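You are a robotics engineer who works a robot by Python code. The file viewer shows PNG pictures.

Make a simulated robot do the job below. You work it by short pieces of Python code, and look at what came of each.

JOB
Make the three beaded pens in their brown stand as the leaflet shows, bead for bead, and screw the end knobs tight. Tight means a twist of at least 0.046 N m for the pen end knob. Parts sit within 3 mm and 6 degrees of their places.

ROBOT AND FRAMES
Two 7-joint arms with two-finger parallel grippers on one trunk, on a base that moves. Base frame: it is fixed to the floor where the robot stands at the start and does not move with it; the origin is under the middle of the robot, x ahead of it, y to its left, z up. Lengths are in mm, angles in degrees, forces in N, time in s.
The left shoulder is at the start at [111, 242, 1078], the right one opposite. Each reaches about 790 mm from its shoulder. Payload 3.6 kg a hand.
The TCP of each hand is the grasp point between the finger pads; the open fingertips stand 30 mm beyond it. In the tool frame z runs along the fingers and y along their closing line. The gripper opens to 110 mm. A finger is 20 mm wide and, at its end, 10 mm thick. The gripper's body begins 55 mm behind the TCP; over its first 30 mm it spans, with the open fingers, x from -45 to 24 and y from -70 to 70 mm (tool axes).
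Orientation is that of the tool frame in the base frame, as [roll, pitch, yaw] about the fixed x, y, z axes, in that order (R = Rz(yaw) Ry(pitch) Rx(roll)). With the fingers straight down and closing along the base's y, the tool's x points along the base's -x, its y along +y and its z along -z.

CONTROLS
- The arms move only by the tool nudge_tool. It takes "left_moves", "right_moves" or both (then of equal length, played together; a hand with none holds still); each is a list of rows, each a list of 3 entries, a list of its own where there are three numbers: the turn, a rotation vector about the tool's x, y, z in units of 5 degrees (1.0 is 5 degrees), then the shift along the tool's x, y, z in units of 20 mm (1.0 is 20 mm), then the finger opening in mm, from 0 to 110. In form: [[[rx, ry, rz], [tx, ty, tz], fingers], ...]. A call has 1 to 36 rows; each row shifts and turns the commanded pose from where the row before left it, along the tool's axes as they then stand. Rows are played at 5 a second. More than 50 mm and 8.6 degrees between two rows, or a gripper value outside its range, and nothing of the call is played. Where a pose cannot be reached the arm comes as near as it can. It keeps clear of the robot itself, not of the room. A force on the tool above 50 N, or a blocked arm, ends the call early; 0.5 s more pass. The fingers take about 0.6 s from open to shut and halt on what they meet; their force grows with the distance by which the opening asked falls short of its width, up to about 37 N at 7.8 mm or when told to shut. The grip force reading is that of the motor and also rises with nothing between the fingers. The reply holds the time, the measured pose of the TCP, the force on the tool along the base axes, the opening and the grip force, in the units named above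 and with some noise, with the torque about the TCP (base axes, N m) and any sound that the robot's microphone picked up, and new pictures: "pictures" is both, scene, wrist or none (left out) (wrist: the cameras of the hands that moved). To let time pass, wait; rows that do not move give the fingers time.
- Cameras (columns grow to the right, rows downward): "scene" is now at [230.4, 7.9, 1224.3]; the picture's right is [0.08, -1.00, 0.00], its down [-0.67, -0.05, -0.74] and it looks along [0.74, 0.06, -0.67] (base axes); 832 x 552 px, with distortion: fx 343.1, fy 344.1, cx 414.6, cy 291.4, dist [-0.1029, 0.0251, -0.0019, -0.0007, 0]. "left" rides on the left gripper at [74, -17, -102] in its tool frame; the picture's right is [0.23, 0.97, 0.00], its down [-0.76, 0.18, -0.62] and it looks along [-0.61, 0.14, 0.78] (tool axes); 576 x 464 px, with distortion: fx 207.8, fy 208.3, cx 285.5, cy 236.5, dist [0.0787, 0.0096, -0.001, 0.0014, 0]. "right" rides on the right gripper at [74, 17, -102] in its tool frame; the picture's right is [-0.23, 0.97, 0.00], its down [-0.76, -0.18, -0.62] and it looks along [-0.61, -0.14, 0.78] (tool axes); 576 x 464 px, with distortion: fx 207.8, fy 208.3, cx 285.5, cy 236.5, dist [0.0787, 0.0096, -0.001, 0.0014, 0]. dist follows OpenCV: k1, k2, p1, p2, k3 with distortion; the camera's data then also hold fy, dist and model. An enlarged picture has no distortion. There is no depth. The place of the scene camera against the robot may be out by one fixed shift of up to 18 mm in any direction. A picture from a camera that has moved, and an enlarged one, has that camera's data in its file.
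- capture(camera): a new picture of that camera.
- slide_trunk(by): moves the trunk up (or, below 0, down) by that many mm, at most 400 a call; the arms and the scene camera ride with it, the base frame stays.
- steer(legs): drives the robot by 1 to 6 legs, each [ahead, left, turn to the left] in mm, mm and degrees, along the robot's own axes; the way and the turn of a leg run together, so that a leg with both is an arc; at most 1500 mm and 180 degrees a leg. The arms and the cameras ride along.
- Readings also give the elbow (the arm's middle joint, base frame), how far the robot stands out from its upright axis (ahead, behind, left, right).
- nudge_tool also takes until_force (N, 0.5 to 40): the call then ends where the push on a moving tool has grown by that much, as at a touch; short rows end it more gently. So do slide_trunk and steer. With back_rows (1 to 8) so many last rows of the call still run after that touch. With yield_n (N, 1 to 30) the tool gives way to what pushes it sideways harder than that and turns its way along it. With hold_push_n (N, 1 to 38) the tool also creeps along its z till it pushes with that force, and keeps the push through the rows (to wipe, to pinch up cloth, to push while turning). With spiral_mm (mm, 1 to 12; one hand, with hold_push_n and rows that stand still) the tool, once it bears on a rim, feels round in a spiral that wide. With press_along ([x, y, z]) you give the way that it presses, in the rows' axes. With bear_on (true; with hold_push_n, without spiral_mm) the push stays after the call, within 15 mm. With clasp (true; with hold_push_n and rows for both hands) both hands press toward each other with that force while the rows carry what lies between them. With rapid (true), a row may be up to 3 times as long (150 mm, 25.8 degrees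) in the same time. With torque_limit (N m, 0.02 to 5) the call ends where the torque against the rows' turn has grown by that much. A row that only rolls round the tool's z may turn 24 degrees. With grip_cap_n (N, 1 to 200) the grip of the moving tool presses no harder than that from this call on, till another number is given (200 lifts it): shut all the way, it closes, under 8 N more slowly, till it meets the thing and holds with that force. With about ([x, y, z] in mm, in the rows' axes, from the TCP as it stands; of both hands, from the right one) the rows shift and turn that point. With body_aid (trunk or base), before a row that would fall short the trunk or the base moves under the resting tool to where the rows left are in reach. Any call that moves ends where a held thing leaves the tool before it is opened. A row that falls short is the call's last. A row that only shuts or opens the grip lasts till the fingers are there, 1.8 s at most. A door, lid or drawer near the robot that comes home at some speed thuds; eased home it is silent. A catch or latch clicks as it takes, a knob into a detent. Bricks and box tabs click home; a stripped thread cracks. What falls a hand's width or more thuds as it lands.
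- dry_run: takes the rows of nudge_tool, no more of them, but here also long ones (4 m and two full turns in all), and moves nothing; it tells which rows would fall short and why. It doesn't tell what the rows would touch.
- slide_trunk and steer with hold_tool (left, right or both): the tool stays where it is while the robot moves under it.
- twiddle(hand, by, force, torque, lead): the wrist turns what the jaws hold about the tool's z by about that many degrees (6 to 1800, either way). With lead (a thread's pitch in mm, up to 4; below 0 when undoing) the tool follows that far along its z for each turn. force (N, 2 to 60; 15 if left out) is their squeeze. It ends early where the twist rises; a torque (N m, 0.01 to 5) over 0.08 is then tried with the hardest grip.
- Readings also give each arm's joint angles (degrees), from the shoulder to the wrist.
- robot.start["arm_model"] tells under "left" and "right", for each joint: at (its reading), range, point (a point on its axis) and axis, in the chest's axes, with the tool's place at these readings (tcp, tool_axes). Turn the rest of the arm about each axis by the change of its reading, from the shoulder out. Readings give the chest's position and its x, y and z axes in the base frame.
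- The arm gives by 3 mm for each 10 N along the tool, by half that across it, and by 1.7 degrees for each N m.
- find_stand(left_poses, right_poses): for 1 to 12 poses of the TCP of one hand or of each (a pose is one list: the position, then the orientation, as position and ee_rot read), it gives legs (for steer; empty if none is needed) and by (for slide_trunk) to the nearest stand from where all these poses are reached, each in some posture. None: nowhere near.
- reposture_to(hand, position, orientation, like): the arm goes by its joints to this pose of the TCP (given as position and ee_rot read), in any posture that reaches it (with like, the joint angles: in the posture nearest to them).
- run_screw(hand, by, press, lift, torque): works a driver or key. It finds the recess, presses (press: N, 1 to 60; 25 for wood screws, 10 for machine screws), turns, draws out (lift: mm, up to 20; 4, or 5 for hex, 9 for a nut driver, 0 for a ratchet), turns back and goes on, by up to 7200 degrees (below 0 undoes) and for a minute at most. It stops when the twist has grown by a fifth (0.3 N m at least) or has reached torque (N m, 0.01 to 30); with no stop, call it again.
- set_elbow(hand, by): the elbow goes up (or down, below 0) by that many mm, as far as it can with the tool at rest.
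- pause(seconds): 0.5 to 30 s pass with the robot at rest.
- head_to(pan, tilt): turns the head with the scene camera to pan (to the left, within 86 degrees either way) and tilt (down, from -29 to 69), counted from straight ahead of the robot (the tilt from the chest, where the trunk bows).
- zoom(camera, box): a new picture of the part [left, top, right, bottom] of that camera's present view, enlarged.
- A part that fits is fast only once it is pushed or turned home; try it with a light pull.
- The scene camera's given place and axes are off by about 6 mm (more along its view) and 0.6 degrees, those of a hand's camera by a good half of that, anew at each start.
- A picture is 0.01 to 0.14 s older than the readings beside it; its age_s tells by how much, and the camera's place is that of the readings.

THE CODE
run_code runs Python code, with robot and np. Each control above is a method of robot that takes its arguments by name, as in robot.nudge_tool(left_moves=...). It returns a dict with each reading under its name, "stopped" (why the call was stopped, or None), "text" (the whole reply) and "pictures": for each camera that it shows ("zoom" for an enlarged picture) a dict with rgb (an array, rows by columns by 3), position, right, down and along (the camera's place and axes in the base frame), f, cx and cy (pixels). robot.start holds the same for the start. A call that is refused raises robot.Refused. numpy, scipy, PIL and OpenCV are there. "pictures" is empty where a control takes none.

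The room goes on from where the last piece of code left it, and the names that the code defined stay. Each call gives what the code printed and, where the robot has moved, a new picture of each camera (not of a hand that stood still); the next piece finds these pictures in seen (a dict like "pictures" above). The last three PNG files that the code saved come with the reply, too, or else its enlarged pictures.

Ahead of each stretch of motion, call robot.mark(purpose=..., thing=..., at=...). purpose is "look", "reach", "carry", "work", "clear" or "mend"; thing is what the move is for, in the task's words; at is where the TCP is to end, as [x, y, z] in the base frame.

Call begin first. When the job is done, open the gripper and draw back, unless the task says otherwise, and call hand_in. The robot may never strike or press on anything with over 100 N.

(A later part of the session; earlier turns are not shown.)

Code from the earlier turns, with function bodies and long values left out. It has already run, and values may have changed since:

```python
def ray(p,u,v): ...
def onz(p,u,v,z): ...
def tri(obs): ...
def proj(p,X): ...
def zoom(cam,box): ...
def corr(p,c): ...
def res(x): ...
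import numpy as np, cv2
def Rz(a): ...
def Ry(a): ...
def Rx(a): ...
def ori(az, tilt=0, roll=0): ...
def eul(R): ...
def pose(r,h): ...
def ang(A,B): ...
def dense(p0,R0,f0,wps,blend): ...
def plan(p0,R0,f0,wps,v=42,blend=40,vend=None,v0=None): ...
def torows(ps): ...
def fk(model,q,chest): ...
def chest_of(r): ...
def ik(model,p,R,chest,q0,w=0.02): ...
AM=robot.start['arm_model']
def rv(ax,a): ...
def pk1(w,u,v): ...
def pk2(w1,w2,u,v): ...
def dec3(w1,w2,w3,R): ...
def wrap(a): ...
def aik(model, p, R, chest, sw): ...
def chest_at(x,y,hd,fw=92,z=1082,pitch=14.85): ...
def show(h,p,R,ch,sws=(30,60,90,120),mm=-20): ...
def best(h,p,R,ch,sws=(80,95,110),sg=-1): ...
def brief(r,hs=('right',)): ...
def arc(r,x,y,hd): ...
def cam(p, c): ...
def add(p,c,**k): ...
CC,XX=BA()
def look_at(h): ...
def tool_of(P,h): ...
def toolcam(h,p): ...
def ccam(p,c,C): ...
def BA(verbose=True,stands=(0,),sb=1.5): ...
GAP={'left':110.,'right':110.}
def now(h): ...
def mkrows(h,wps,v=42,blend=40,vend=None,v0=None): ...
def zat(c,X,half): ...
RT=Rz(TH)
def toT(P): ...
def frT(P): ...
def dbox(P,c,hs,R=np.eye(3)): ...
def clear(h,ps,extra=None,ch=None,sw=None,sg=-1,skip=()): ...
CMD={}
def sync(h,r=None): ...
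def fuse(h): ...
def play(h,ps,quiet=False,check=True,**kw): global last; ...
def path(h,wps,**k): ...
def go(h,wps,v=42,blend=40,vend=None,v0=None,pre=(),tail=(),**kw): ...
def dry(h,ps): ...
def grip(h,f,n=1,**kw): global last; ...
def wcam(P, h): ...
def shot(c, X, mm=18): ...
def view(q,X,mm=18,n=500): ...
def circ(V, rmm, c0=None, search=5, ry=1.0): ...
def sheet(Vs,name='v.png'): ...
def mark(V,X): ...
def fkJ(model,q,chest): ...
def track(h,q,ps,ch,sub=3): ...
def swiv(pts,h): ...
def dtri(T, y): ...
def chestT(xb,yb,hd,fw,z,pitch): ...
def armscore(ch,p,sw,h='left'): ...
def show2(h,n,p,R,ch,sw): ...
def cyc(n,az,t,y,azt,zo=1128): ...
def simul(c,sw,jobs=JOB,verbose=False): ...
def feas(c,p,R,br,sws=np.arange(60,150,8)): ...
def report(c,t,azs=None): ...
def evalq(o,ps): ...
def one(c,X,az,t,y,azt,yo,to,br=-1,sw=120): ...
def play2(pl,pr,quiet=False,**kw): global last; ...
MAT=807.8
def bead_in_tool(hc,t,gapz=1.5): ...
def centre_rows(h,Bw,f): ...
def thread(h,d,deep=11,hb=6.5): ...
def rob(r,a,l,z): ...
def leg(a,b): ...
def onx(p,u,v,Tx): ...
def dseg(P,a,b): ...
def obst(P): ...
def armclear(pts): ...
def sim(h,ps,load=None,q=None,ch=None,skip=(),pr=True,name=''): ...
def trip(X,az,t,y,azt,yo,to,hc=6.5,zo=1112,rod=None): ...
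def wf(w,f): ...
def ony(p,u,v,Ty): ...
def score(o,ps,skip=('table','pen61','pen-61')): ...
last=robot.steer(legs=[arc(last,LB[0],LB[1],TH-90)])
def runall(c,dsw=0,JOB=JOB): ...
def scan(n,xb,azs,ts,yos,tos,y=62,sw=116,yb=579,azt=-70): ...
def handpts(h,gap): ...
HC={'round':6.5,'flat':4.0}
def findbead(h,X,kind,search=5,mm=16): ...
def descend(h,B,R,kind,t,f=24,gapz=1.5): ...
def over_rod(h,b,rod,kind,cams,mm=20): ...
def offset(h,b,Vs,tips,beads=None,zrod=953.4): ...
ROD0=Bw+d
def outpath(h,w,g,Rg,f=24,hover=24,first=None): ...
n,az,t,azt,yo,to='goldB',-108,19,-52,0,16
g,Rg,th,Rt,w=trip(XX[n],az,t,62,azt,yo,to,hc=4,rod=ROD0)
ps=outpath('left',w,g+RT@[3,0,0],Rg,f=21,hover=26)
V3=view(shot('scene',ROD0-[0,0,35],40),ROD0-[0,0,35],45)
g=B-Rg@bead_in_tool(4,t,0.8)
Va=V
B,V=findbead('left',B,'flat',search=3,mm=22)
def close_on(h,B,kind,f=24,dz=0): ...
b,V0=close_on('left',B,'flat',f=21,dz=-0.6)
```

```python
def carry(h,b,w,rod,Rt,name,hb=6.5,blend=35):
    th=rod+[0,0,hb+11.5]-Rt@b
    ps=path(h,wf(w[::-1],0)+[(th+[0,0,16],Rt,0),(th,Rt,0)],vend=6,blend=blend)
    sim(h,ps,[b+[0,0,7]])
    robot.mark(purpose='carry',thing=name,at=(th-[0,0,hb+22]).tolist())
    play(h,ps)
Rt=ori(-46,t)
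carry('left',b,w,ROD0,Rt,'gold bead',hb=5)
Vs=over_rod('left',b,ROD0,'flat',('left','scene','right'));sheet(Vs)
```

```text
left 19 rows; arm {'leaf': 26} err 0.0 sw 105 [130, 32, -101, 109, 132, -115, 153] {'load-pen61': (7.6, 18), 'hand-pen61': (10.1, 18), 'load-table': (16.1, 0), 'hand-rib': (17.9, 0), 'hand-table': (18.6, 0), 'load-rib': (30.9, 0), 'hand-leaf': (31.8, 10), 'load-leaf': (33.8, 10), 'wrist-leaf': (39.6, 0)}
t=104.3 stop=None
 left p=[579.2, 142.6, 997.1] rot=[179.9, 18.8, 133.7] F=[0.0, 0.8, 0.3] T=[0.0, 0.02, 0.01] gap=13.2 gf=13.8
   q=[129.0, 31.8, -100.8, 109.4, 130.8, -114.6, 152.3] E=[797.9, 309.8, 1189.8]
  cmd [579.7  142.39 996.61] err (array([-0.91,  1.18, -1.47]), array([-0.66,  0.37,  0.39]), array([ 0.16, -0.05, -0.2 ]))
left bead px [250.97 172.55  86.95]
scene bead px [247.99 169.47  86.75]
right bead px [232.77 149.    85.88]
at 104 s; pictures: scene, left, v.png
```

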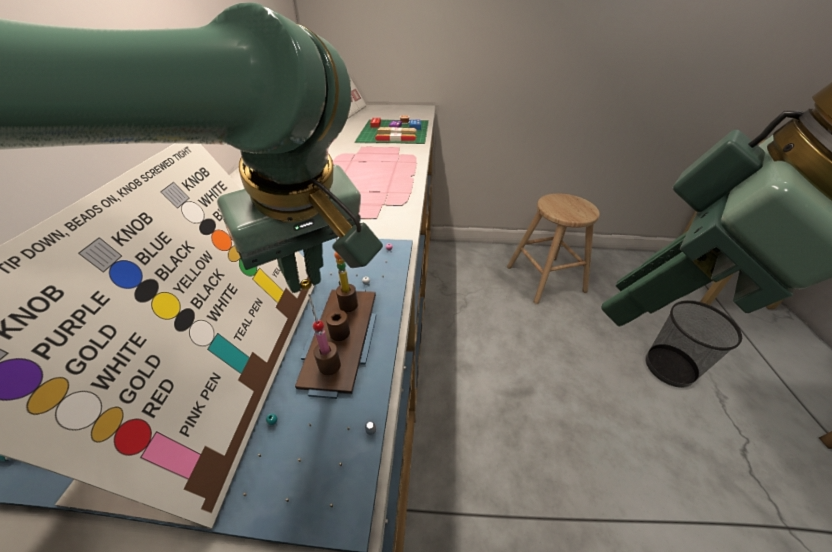

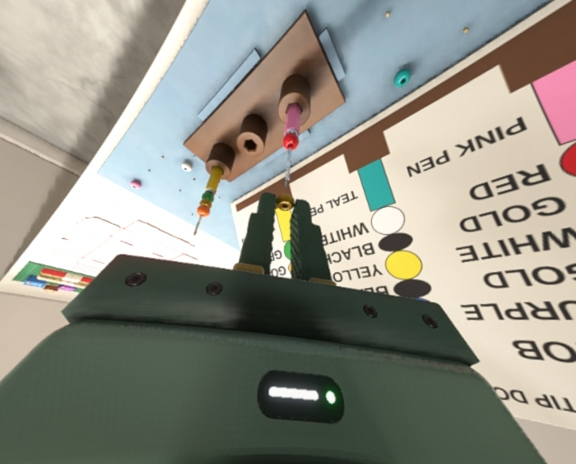

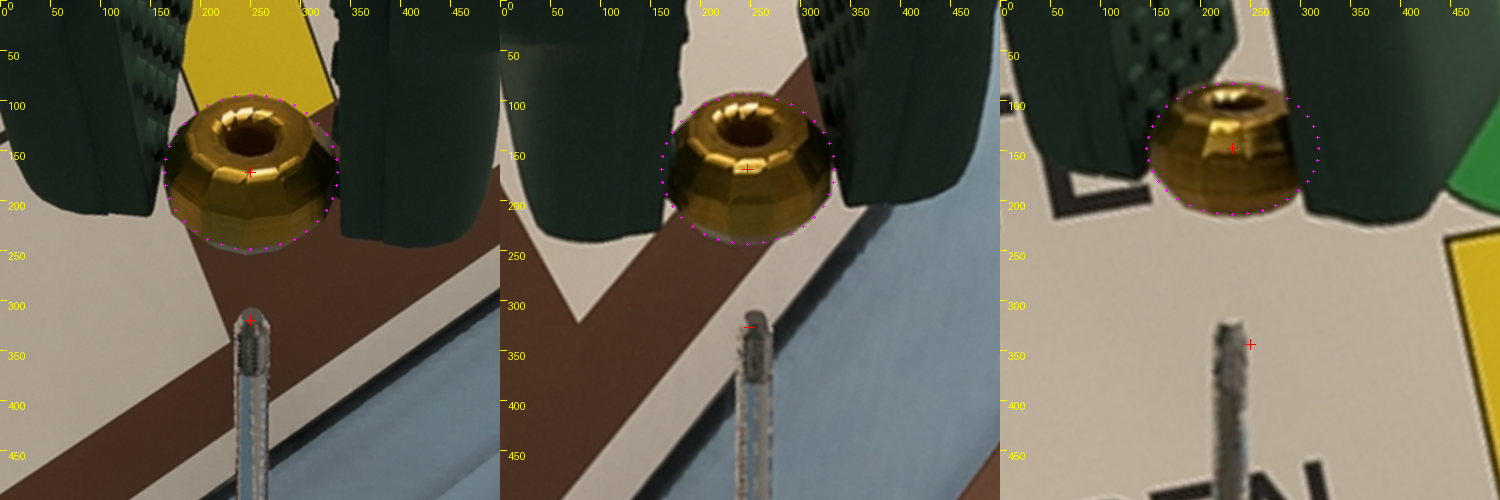

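```python
def thread_check(h,b,Vs,tips,kind,cams,beads=None):
    d=offset(h,b,Vs,tips,beads);tp,tR=CMD[h];rod=tp+tR@b+d
    assert np.linalg.norm(d[:2])<4
    thread(h,d,deep=11 if kind=='round' else 9,hb=HC[kind])
    tp,tR=CMD[h];Bw=tp+tR@b
    sheet([view(shot(k,Bw),Bw,18,n=400) for k in cams]);return rod
ROD0=thread_check('left',b,Vs,[(252,317),(255,319),(232,324)],'flat',('left','right'))
```

```text
d [ -1.04   0.57 -14.61] res [ 0.09 -0.12  0.01  0.05 -0.11  0.05] hand only [ -0.27   0.09 -15.74] rod [580.03 141.32 954.53]
t=106.1 stop=None
 left p=[579.0, 142.9, 974.2] rot=[179.9, 18.8, 133.7] F=[0.9, -0.1, 0.2] T=[0.0, 0.0, 0.02] gap=13.2 gf=13.6
   q=[125.6, 32.1, -100.6, 110.8, 127.3, -113.9, 153.5] E=[801.1, 303.3, 1174.2]
  cmd [578.82 143.06 973.03] err (array([ 1.17,  1.03, -0.85]), array([ 0.33, -0.06,  1.21]), array([ 0.21, -0.1 , -0.24]))
at 106 s; pictures: scene, left, v.png
```

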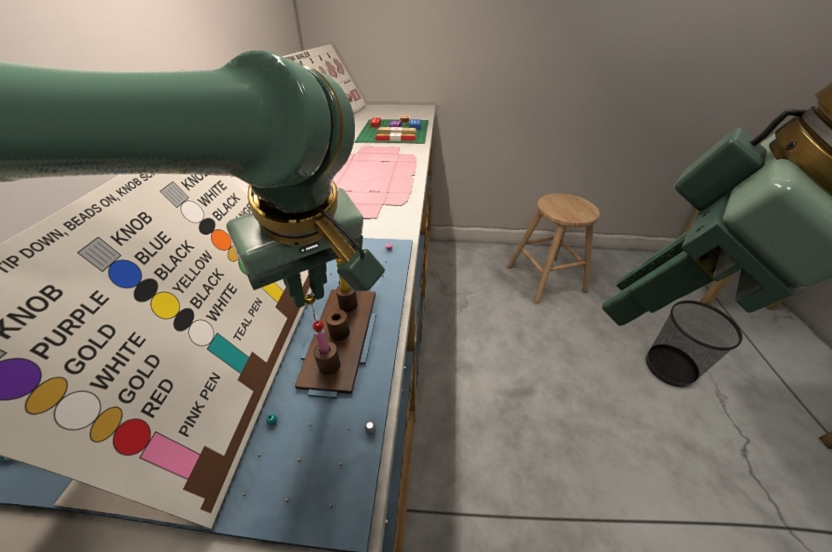

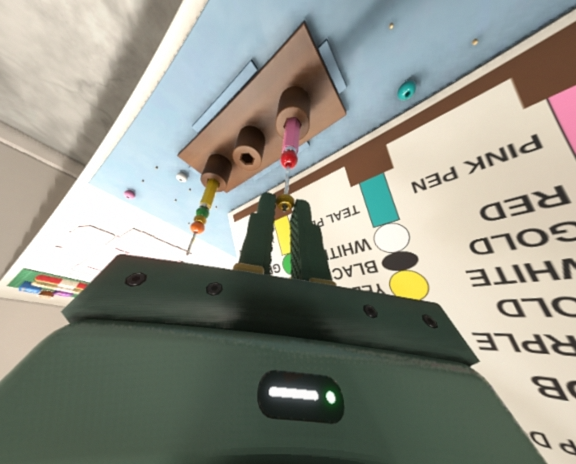

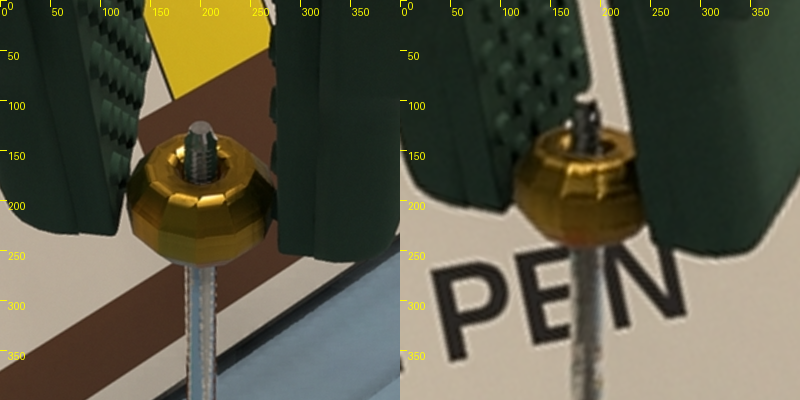

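```python
def minclear(h,ps,q=None,ch=None):
    ch=ch or chest_of(last);o=track(h,last[h+'_joint angles'] if q is None else q,ps,ch,sub=2)
    a=min(min(armclear(x[1]).values()) for x in o)
    c=clear(h,ps[2:],None,skip=('table','pen61','pen-61','pen0'));return a,min([v[0] for v in c.values()]+[99])
def fetch(n,az,t,yo,to,kind,name,f=24,lim=(14,14),y=62):
    global g,Rg,w,B,V
    g,Rg,th,Rt,w=trip(np.r_[XX[n][:2],MAT+HC[kind]],az,t,y,-47,yo,to,hc=HC[kind])
    ps=outpath('left',w,g,Rg,f=f,hover=24)
    sim('left',ps+[(g,Rg,f)],skip=('pen61','pen-61'))
    a,c=minclear('left',ps+[(g,Rg,f)]);assert a>lim[0] and c>lim[1],(a,c)
    robot.mark(purpose='reach',thing=name,at=g.tolist())
    play('left',ps)
    B,V=findbead('left',XX[n],kind,search=8,mm=20)
    V3=view(shot('scene',frT([0,y,918]),45),frT([0,y,918]),45)
    sheet([V,V3])
ROD0[2]=953.6
t=8;fetch('whiteB',-12,t,30,10,'round','white bead')
```

```text
left 22 rows; arm {'leaf': 19} err 0.0 sw 98 [111, 83, -106, 87, 111, -94, 107] {'hand-table': (1.5, 21), 'hand-leaf': (31.0, 9)}
t=110.9 stop=None
 left p=[1008.1, 224.9, 866.5] rot=[179.9, 8.3, 168.2] F=[0.2, 0.8, 0.2] T=[0.01, 0.0, -0.02] gap=24.5 gf=0.1
   q=[115.5, 84.1, -105.3, 88.5, 114.1, -100.5, 109.8] E=[949.2, 517.1, 1079.0]
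  cmd [1008.57  224.02  864.63] err (array([-1.4 , -0.16,  0.16]), array([-0.68,  0.96,  2.1 ]), array([-0.02, -0.3 ,  0.18]))
bead [1009.19  224.87  814.3 ] moved [0.52 0.9 ] r 7.17
at 111 s; pictures: scene, left, v.png
```

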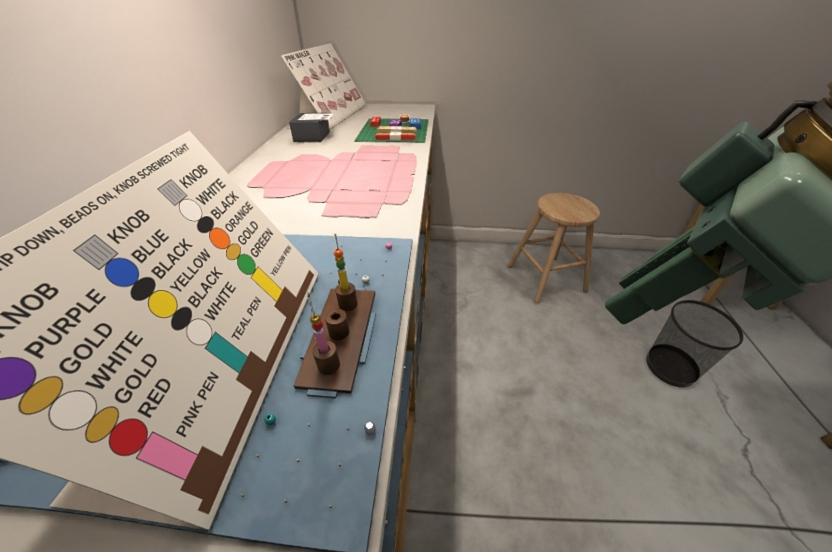

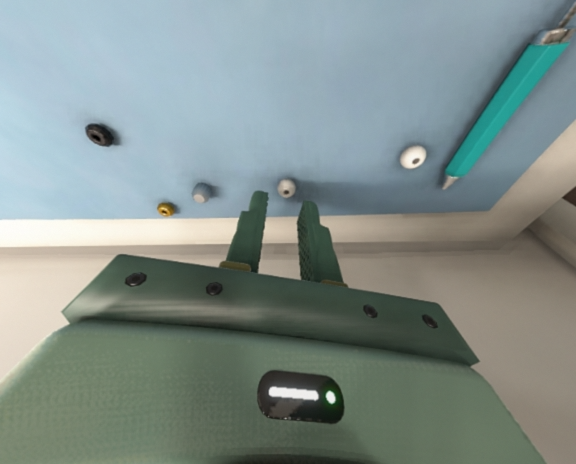

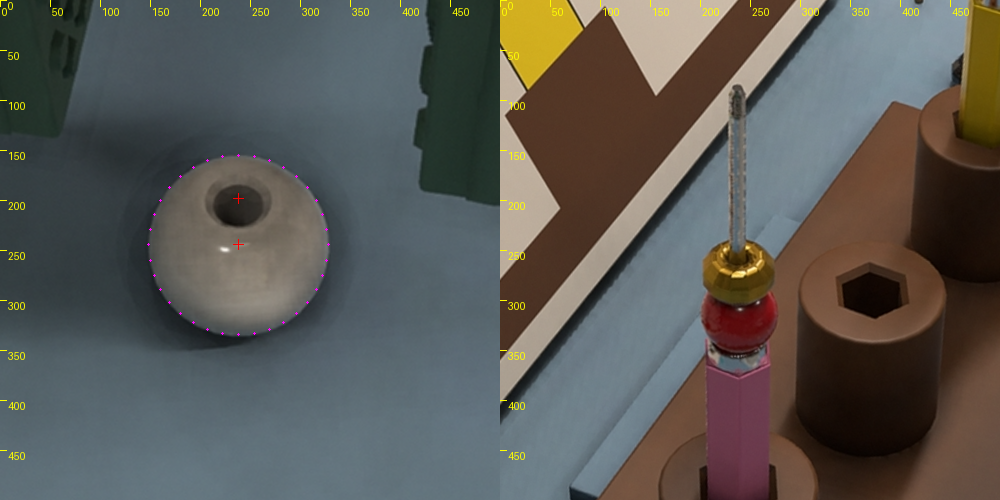

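```python
Bn,Vn=findbead('left',XX['goldC']+[0,-2,0],'flat',search=8,mm=20);XX['goldC']=Bn
K3a=view(shot('left',XX['knob3'],20),XX['knob3'],20)
def pick(h,kind,t,f=24,gapz=1.3,dz=0):
    global B,b,V0
    descend(h,B,Rg,kind,t,f=f,gapz=gapz)
    B2,V=findbead(h,B,kind,search=3);assert np.linalg.norm(B2-B)<2.5
    b,V0=close_on(h,B2,kind,f=f,dz=dz)
    assert 12<last[h+'_finger_gap']<14.5 and abs(b[1])<0.8
pick('left','round',t)
carry('left',b,w,ROD0,ori(-44,t),'white bead')
Vs=over_rod('left',b,ROD0,'round',('left','scene','right'));sheet([V0,Vn,K3a],'a.png');sheet(Vs)
```

```text
bead [1038.3   117.34  811.8 ] moved [-0.79 -2.48] r 6.69
t=112.5 stop=None
 left p=[1008.5, 225.2, 840.3] rot=[-179.9, 7.7, 168.2] F=[-1.1, -0.5, -0.2] T=[0.02, 0.03, 0.01] gap=24.5 gf=0.1
   q=[112.2, 83.9, -106.3, 87.6, 111.9, -94.7, 107.2] E=[953.0, 512.6, 1074.0]
  cmd [1008.86  225.01  840.11] err (array([-1.63,  0.88, -0.95]), array([-0.58,  0.31,  0.1 ]), array([-0.06,  0.22,  0.21]))
bead [1008.83  224.63  814.3 ] moved [-0.37 -0.24] r 7.29
off [ 3.53 -0.37 25.57] gap 13.7 gf 13.0 F [0.2, -0.5, 1.0]
bead [1008.39  224.75  814.3 ] moved [-0.44  0.12] r 7.27
in tool [ 3.82 -0.04 25.46]
 left 20 rows; arm {'leaf': 17} err 0.0 sw 100 [126, 34, -97, 104, 139, -115, 148] {'load-pen61': (9.7, 19), 'hand-pen61': (11.2, 19), 'load-table': (17.7, 0), 'hand-table': (19.3, 0), 'hand-leaf': (31.6, 10), 'load-leaf': (34.6, 10)}
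t=118.0 stop=None
 left p=[580.8, 142.0, 997.5] rot=[-179.8, 8.5, 136.3] F=[0.3, 0.3, -0.5] T=[0.05, -0.03, 0.0] gap=13.7 gf=13.3
   q=[129.6, 33.7, -100.4, 104.3, 138.8, -111.3, 146.5] E=[808.1, 311.3, 1183.1]
  cmd [580.07 141.42 997.34] err (array([-2.07,  1.55, -0.14]), array([0.58, 0.82, 0.16]), array([-0.35, -0.09,  0.1 ]))
left bead px [249.06 181.05  94.19]
scene bead px [247.03 153.1   90.5 ]
right bead px [223.2  125.65  88.82]
at 118 s; pictures: scene, left, a.png, v.png
```

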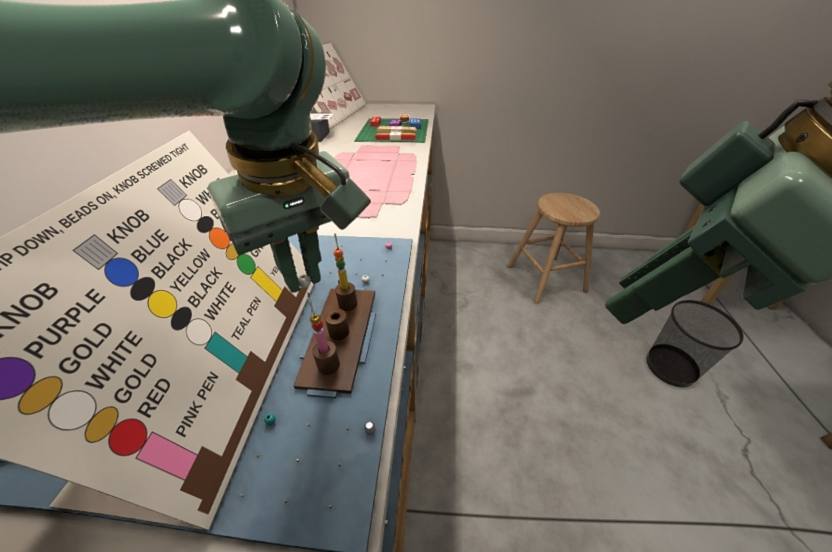

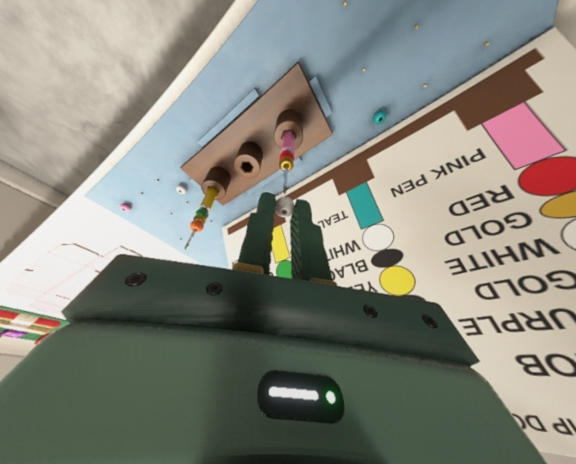

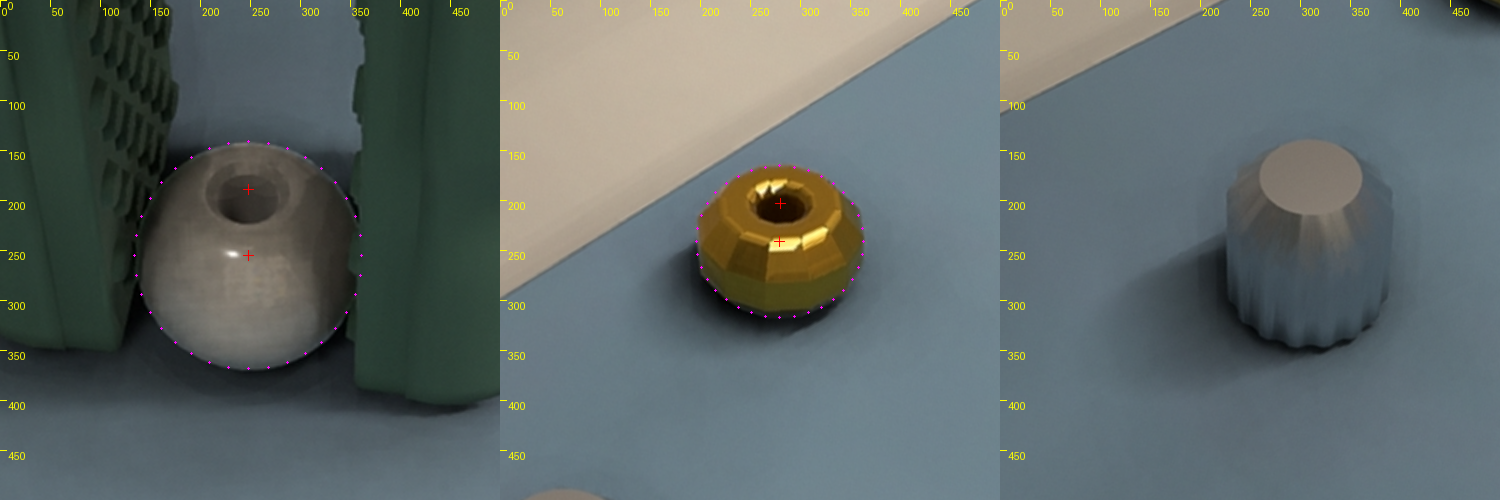

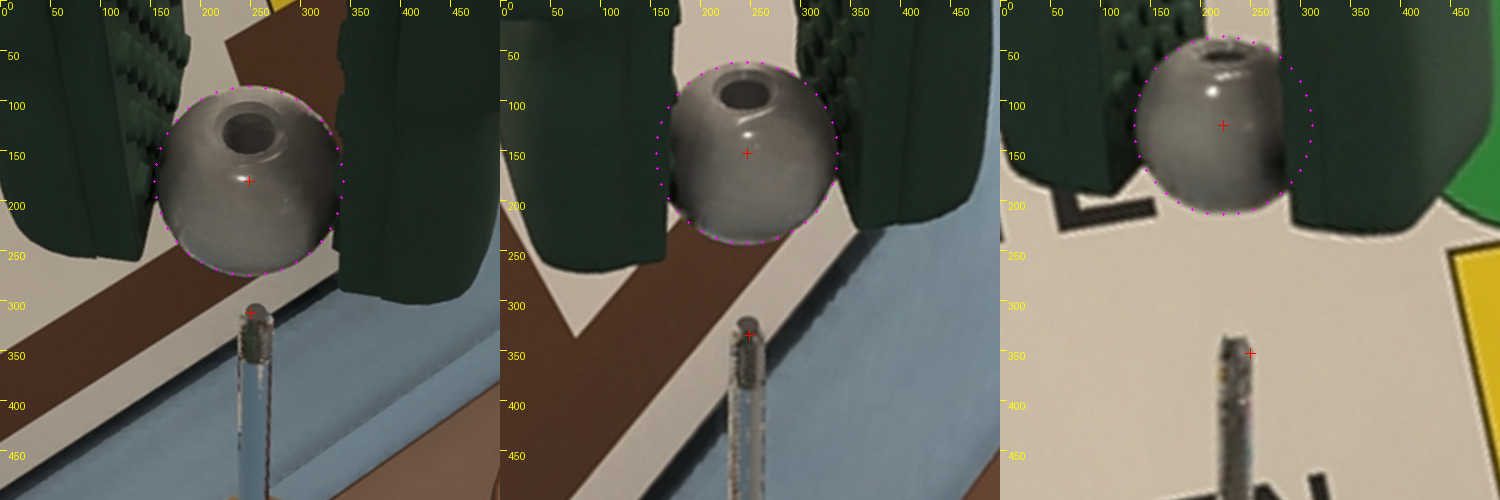

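```python
ROD0=thread_check('left',b,Vs,[(256,313),(247,324),(235,341)],'round',('left','right'))
```

```text
d [  0.58  -1.11 -18.83] res [ 0.02 -0.21  0.11  0.22 -0.07 -0.06] hand only [  0.02  -0.71 -18.2 ] rod [580.46 140.41 952.77]
t=120.0 stop=None
 left p=[580.3, 140.7, 967.8] rot=[-179.9, 8.5, 136.0] F=[0.5, 0.1, 0.0] T=[0.0, 0.02, 0.0] gap=13.7 gf=13.7
   q=[125.9, 34.1, -101.1, 105.9, 133.6, -108.3, 146.3] E=[808.0, 306.3, 1167.6]
  cmd [580.49 140.47 967.39] err (array([-1.25,  1.27, -1.53]), array([-0.35,  0.39,  0.29]), array([-0.31, -0.19,  0.14]))
at 120 s; pictures: scene, left, v.png
```

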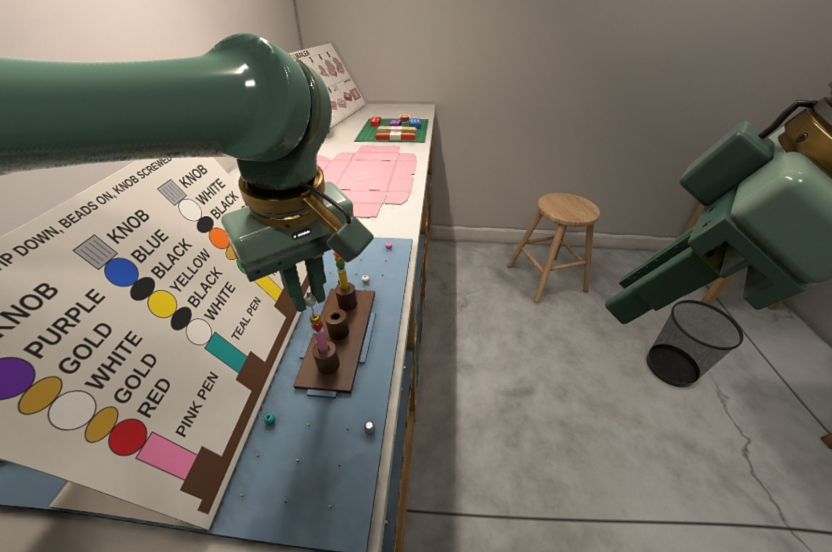

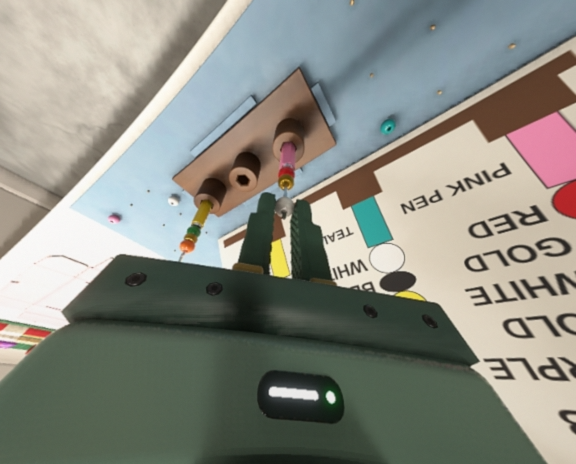

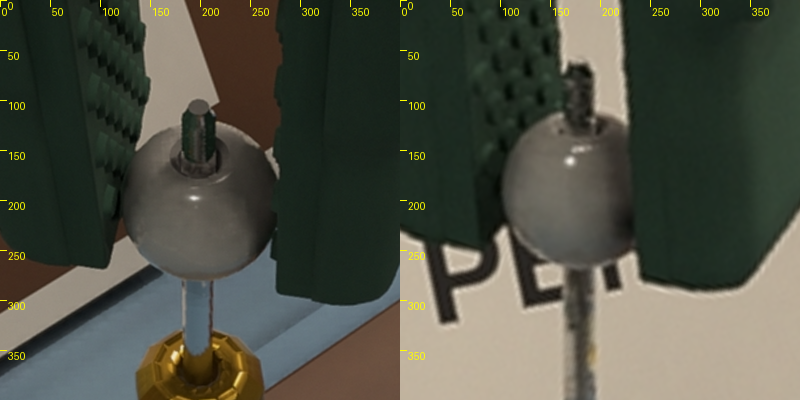

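```python
ROD0[2]=953.2
t=9;fetch('goldC',-25,t,0,12,'flat','gold bead',f=23)
```

```text
left 22 rows; arm {'leaf': 12, 'wall': 52} err 0.0 sw 96 [101, 61, -94, 51, 114, -92, 79] {'hand-table': (1.5, 21), 'hand-wall': (28.1, 19), 'hand-leaf': (30.4, 9)}
Traceback (most recent call last):
  File "code88", line 3, in <module>
    t=9;fetch('goldC',-25,t,0,12,'flat','gold bead',f=23)
        ~~~~~^^^^^^^^^^^^^^^^^^^^^^^^^^^^^^^^^^^^^^^^^^^^
  File "code85", line 11, in fetch
    a,c=minclear('left',ps+[(g,Rg,f)]);assert a>lim[0] and c>lim[1],(a,c)
                                              ^^^^^^^^^^^^^^^^^^^^^
AssertionError: (np.float64(11.919622107284042), 28.1)
at 120 s; pictures: none, as the robot has not moved
```

```python
robot.mark(purpose='clear',thing='white bead',at=CMD['left'][0].tolist())
grip('left',23)
last=robot.set_elbow(hand='left',by=65);brief(last,('left',));print(fuse('left'))
print(swiv(fk(AM['left'],last['left_joint angles'],chest_of(last))[2],'left'))
def outpath(h,w,g,Rg,f=24,hover=24,first=None):
    tp,tR=CMD[h]
    return ([(tp,tR,GAP[h])] if GAP[h]<15 else [])+plan(tp,tR,f,[(tp+[0,0,45],tR,f)]+wf(w[:-1],f)+[(g+[0,0,50],Rg,f),(g+[0,0,hover],Rg,f)],blend=35)
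t=9;fetch('goldC',-25,t,0,12,'flat','gold bead',f=23,lim=(18,18))
```

```text
grip: gap 22.9 force 0.2 F [0.5, 0.3, 0.3] None [-1.21  0.98 -1.46] [-0.29  0.13  0.21]
t=122.0 stop=None
 left p=[580.5, 140.6, 967.5] rot=[-179.9, 8.4, 136.0] F=[-0.1, 0.5, -0.5] T=[0.05, 0.01, -0.01] gap=22.9 gf=0.1
   q=[139.9, 29.4, -119.9, 105.7, 135.3, -89.7, 134.6] E=[787.8, 321.7, 1228.8]
(array([-0.79,  0.84, -1.44]), array([0.16, 0.02, 0.24]), array([-0.16, -0.1 ,  0.07]))
119.88643970832949
 left 21 rows; arm {'leaf': 19, 'wall': 52} err 0.0 sw 113 [114, 59, -121, 50, 126, -83, 74] {'hand-table': (1.5, 20), 'hand-wall': (28.1, 18), 'hand-leaf': (30.4, 8)}
t=126.5 stop=None
 left p=[1040.7, 116.0, 864.1] rot=[179.9, 9.0, 154.7] F=[-0.3, -0.7, 0.7] T=[0.01, 0.02, 0.01] gap=22.9 gf=0.0
   q=[111.4, 60.2, -109.3, 50.3, 121.0, -90.5, 77.1] E=[910.3, 398.6, 1088.9]
  cmd [1040.63  116.15  864.32] err (array([ 0.72, -1.1 , -1.32]), array([ 0.16, -0.29, -0.39]), array([ 0.07, -0.05, -0.25]))
bead [1037.19  118.54  811.8 ] moved [-1.11  1.2 ] r 6.75
at 126 s; pictures: scene, left, v.png
```

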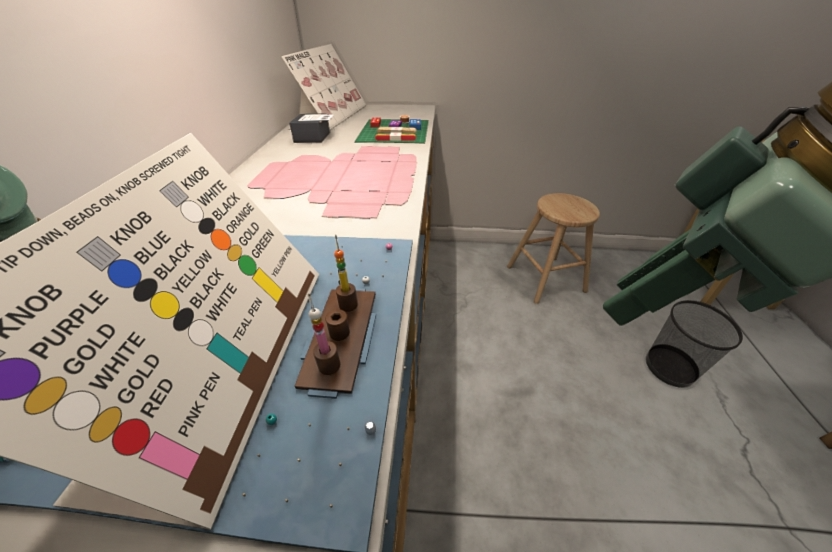

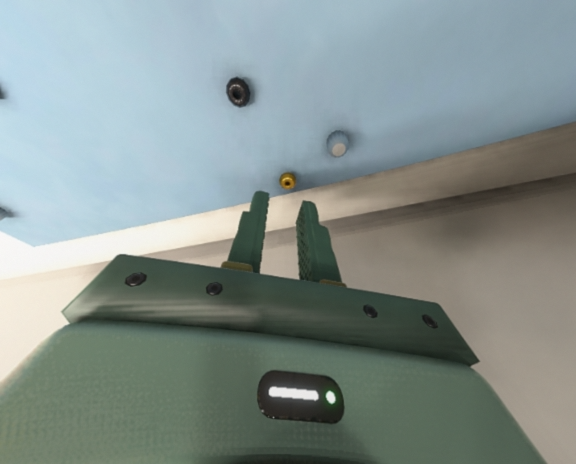

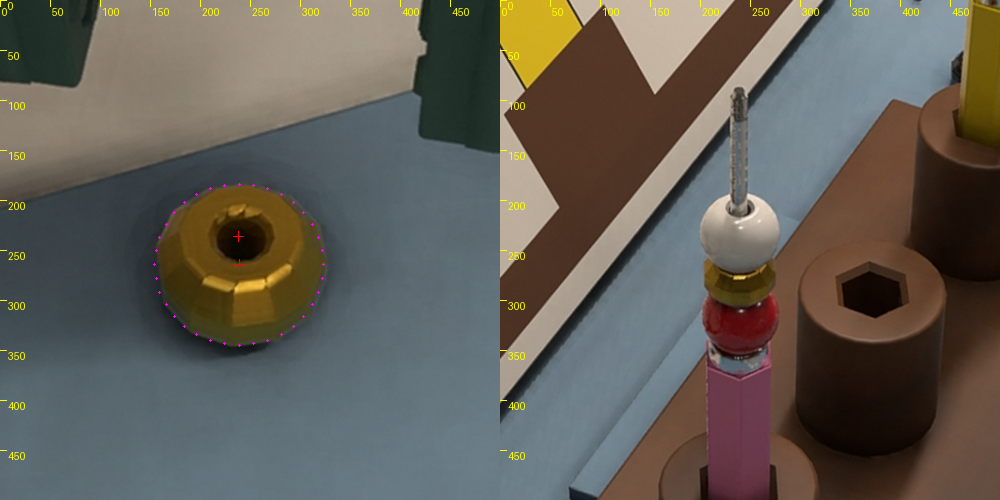

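```python
K3b=view(shot('left',XX['knob3']+[0,-3,0],20),XX['knob3']+[0,-3,0],20)
pick('left','flat',t,f=23,gapz=0.7)
K3c=view(shot('left',XX['knob3']+[0,-3,0],20),XX['knob3']+[0,-3,0],20)
carry('left',b,w,ROD0,ori(-44,t),'gold bead',hb=6)
Vs=over_rod('left',b,ROD0,'flat',('left','scene','right'));sheet([V0,K3b,K3c],'a.png');sheet(Vs)
```

```text
t=128.1 stop=None
 left p=[1039.1, 117.2, 840.5] rot=[-180.0, 9.0, 154.7] F=[0.2, 0.7, 0.4] T=[0.01, 0.0, -0.01] gap=22.9 gf=0.0
   q=[111.0, 60.1, -113.6, 51.2, 121.7, -85.4, 76.0] E=[909.9, 396.5, 1083.7]
  cmd [1038.73  117.7   839.69] err (array([ 0.44, -0.94, -0.85]), array([ 0.46, -0.66,  0.81]), array([-0.  , -0.01, -0.3 ]))
bead [1037.67  118.84  811.8 ] moved [0.49 0.3 ] r 6.70
off [ 5.79  0.58 27.32] gap 12.7 gf 14.7 F [0.4, 0.1, 1.7]
bead [1038.45  118.48  811.8 ] moved [ 0.78 -0.35] r 6.71
in tool [ 4.94  0.11 27.38]
 left 20 rows; arm {'leaf': 23, 'wall': 53} err 0.0 sw 115 [139, 31, -113, 104, 139, -100, 138] {'load-pen61': (8.8, 19), 'hand-pen61': (12.3, 19), 'load-table': (15.7, 0), 'hand-table': (19.2, 0), 'hand-wall': (29.0, 0), 'hand-leaf': (31.9, 10), 'load-leaf': (33.3, 11)}
t=133.7 stop=None
 left p=[581.5, 138.9, 999.4] rot=[179.9, 9.1, 136.0] F=[-0.1, -0.7, 0.3] T=[0.01, 0.02, 0.01] gap=12.7 gf=14.1
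   q=[140.5, 30.6, -114.4, 103.8, 139.6, -98.3, 137.2] E=[794.2, 325.1, 1224.4]
  cmd [580.89 139.86 998.56] err (array([ 0.04,  0.38, -0.44]), array([ 0.68, -1.02,  0.89]), array([-0.06,  0.01,  0.02]))
left bead px [250.61 180.5   89.09]
scene bead px [249.28 140.96  84.85]
right bead px [239.58 123.89  89.23]
at 134 s; pictures: scene, left, a.png, v.png
```

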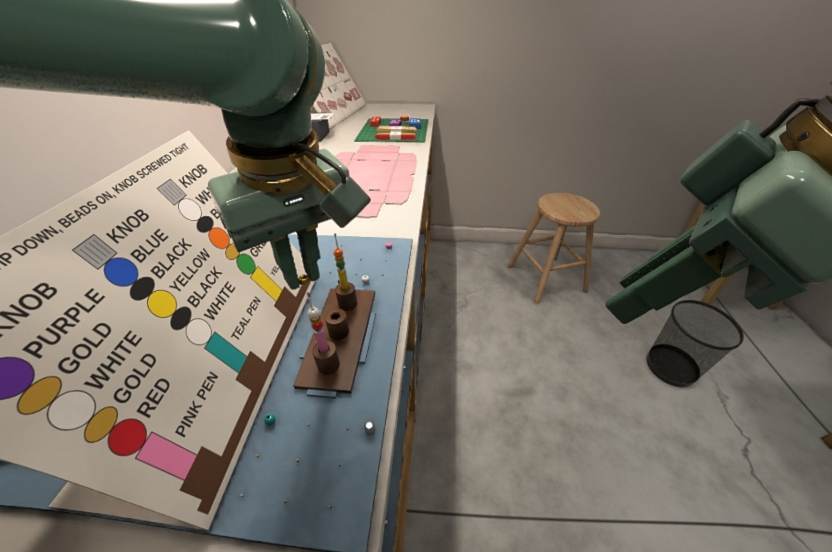

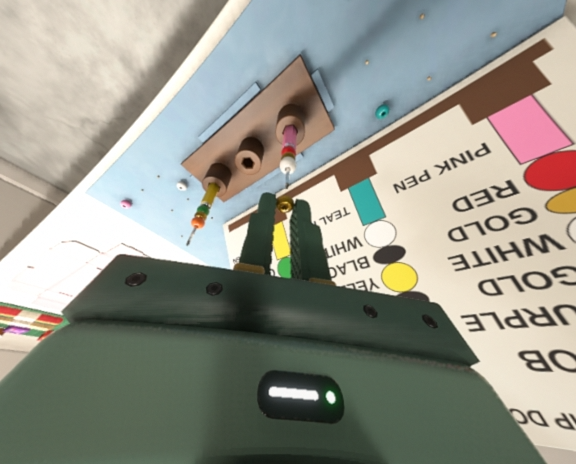

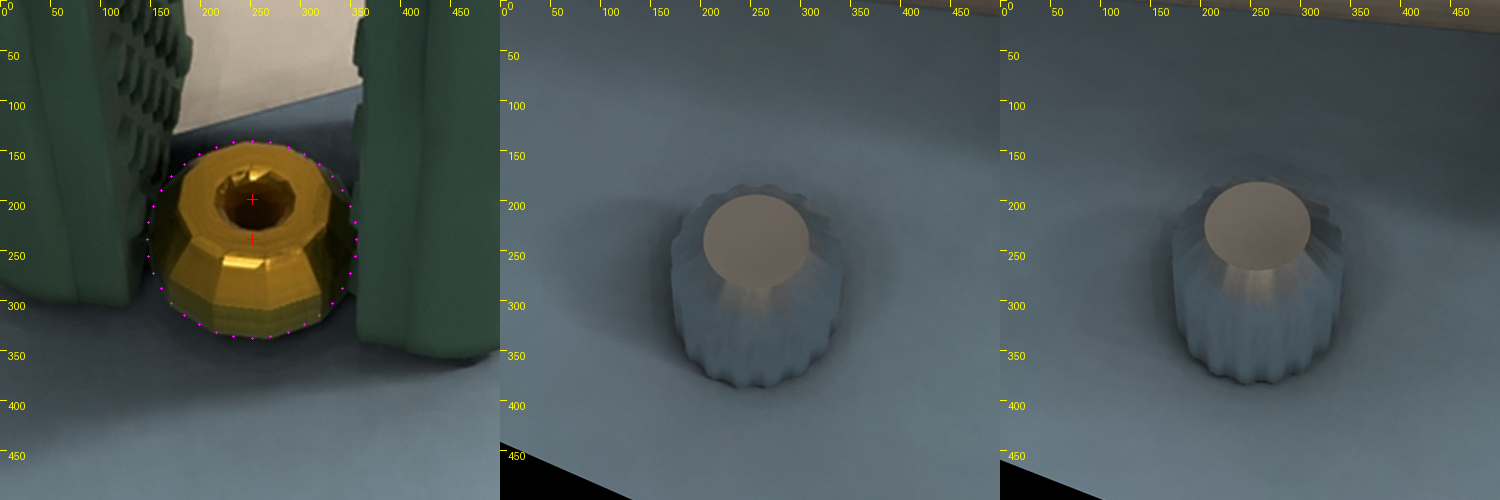

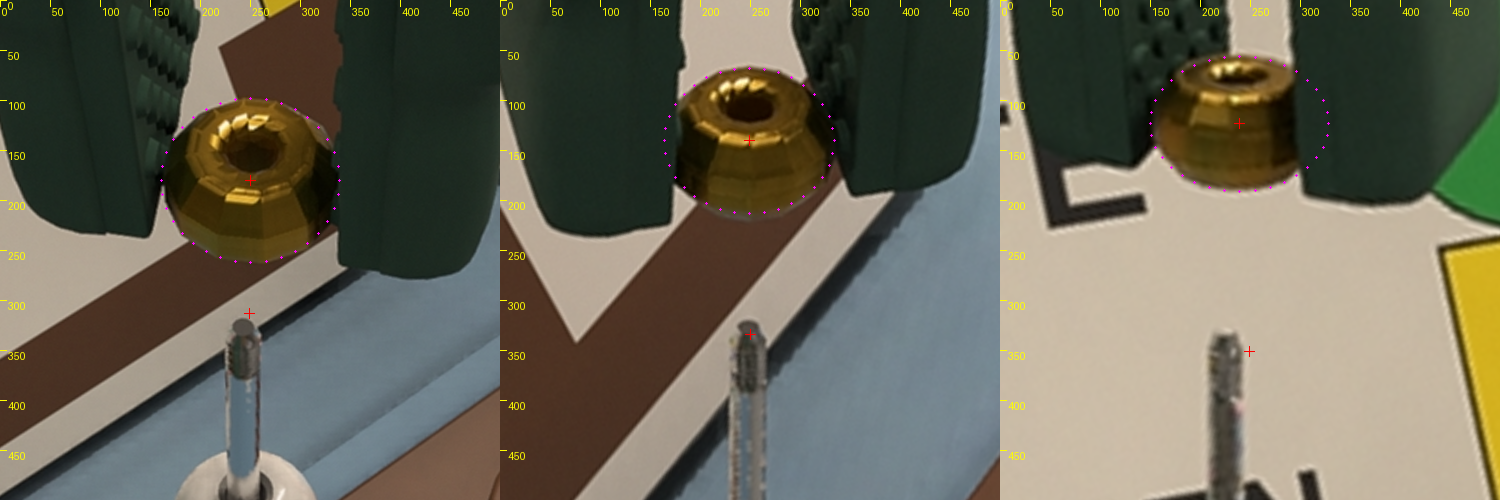

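```python
ROD0=thread_check('left',b,Vs,[(243,327),(249,328),(226,334)],'flat',('left','right'),beads=[None,(249,143),(238,124)])
print(tri([(K3a,311,177),(K3b,256,241),(K3c,257,226)]))
```

```text
d [ -0.87   1.37 -17.55] res [-0.02  0.01  0.01 -0.05 -0.01  0.03] hand only [ -0.98   1.43 -17.34] rod [579.67 141.71 953.19]
t=135.7 stop=None
 left p=[580.0, 140.7, 972.8] rot=[179.9, 9.1, 136.0] F=[-0.6, 0.7, 0.2] T=[-0.04, -0.01, -0.04] gap=12.7 gf=14.0
   q=[136.2, 31.2, -113.7, 105.9, 134.6, -96.5, 139.0] E=[795.8, 315.3, 1210.8]
  cmd [580.   141.12 971.97] err (array([-0.23, -0.52, -1.12]), array([-0.02, -0.52,  0.79]), array([-0.2 , -0.13,  0.03]))
(array([1014.96,  156.41,  823.69]), [0.46, 0.38, 0.08])
at 136 s; pictures: scene, left, v.png
```

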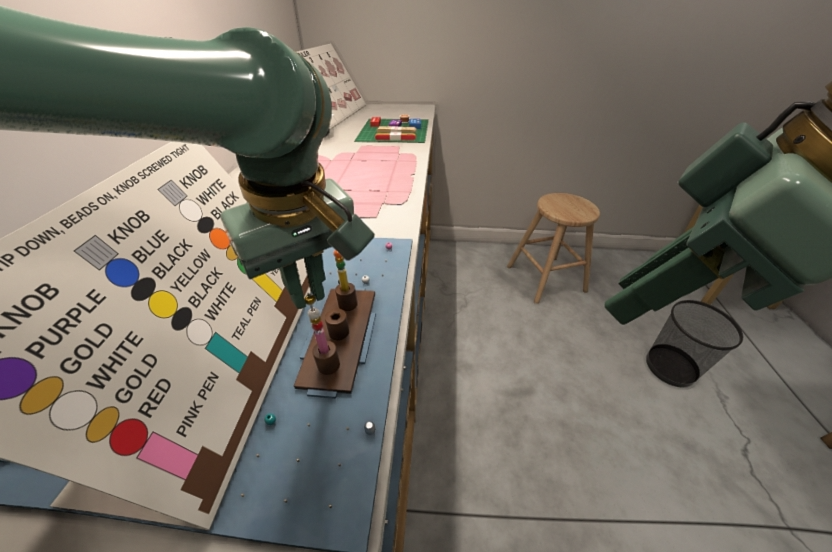

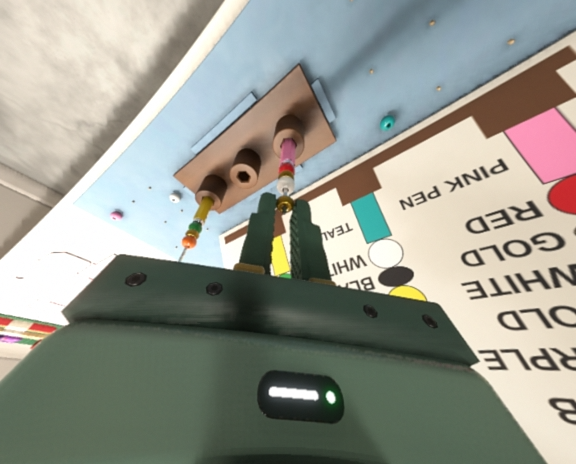

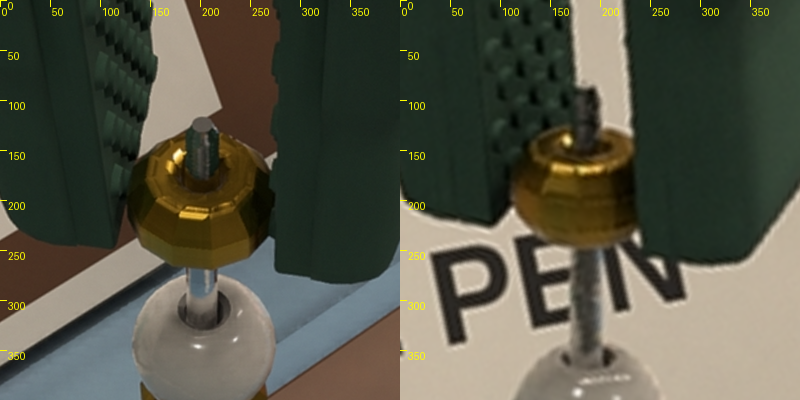

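```python
XX['purple'][:2]+=[-1,-2]
for az,t in[(-110,12),(-125,14),(-140,12),(-140,18),(-160,14)]:
    g,Rg,th,Rt,w=trip(XX['purple'],az,t,62,-47,30,12,rod=ROD0)
    ps=outpath('left',w,g,Rg,f=22)+[(g,Rg,22)]
    ps+=plan(g,Rg,13,wf(w[::-1],13)+[(th+[0,0,12],Rt,13),(th,Rt,13)])[1:]
    sim('left',ps,skip=('table','pen61'),name=str((az,t)))
```

```text
(-110, 12) left 40 rows; arm {'leaf': 22, 'rib': 54} err 0.0 sw 113 [138, 31, -111, 106, 136, -101, 139] {'hand-rib': (16.6, 20), 'hand-leaf': (24.1, 16), 'wrist-leaf': (28.6, 18)}
(-125, 14) left 42 rows; arm {'leaf': 35} err 0.0 sw 114 [138, 31, -111, 108, 134, -101, 141] {'hand-rib': (22.1, 21), 'hand-leaf': (30.0, 8)}
(-140, 12) left 44 rows; arm {'leaf': 38} err 0.0 sw 114 [138, 31, -111, 106, 136, -101, 139] {'hand-rib': (26.5, 22), 'hand-leaf': (30.1, 8)}
(-140, 18) left 44 rows; arm {'leaf': 46, 'handle': 58} err 0.0 sw 116 [139, 30, -112, 110, 131, -101, 144] {'hand-rib': (27.5, 22), 'hand-leaf': (30.1, 8)}
(-160, 14) left 48 rows; arm {'leaf': 46} err 0.0 sw 115 [139, 31, -112, 108, 134, -101, 140] {'hand-rib': (28.6, 24), 'hand-leaf': (30.2, 8)}
at 136 s; pictures: none, as the robot has not moved
```

```python
t=14;fetch('purple',-130,t,30,12,'round','purple bead',f=22,lim=(20,18))
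```

```text
left 23 rows; arm {'leaf': 39} err 0.0 sw 96 [105, 86, -99, 107, 116, -81, -2] {'hand-table': (1.5, 22), 'hand-rib': (23.6, 22), 'hand-leaf': (29.7, 8)}
t=140.8 stop=None
 left p=[866.8, 213.1, 865.2] rot=[-179.7, 13.8, 50.1] F=[-0.3, 0.3, -1.4] T=[0.02, 0.01, -0.03] gap=22.1 gf=0.0
   q=[104.6, 86.7, -94.2, 108.0, 119.7, -86.8, 1.3] E=[951.7, 533.5, 1071.5]
  cmd [866.7  212.98 864.9 ] err (array([-1.77,  0.45,  0.39]), array([-0.08,  0.18,  0.37]), array([0.23, 0.02, 0.02]))
bead [866.02 210.25 814.3 ] moved [ 0.5  -1.06] r 7.12
at 141 s; pictures: scene, left, v.png
```

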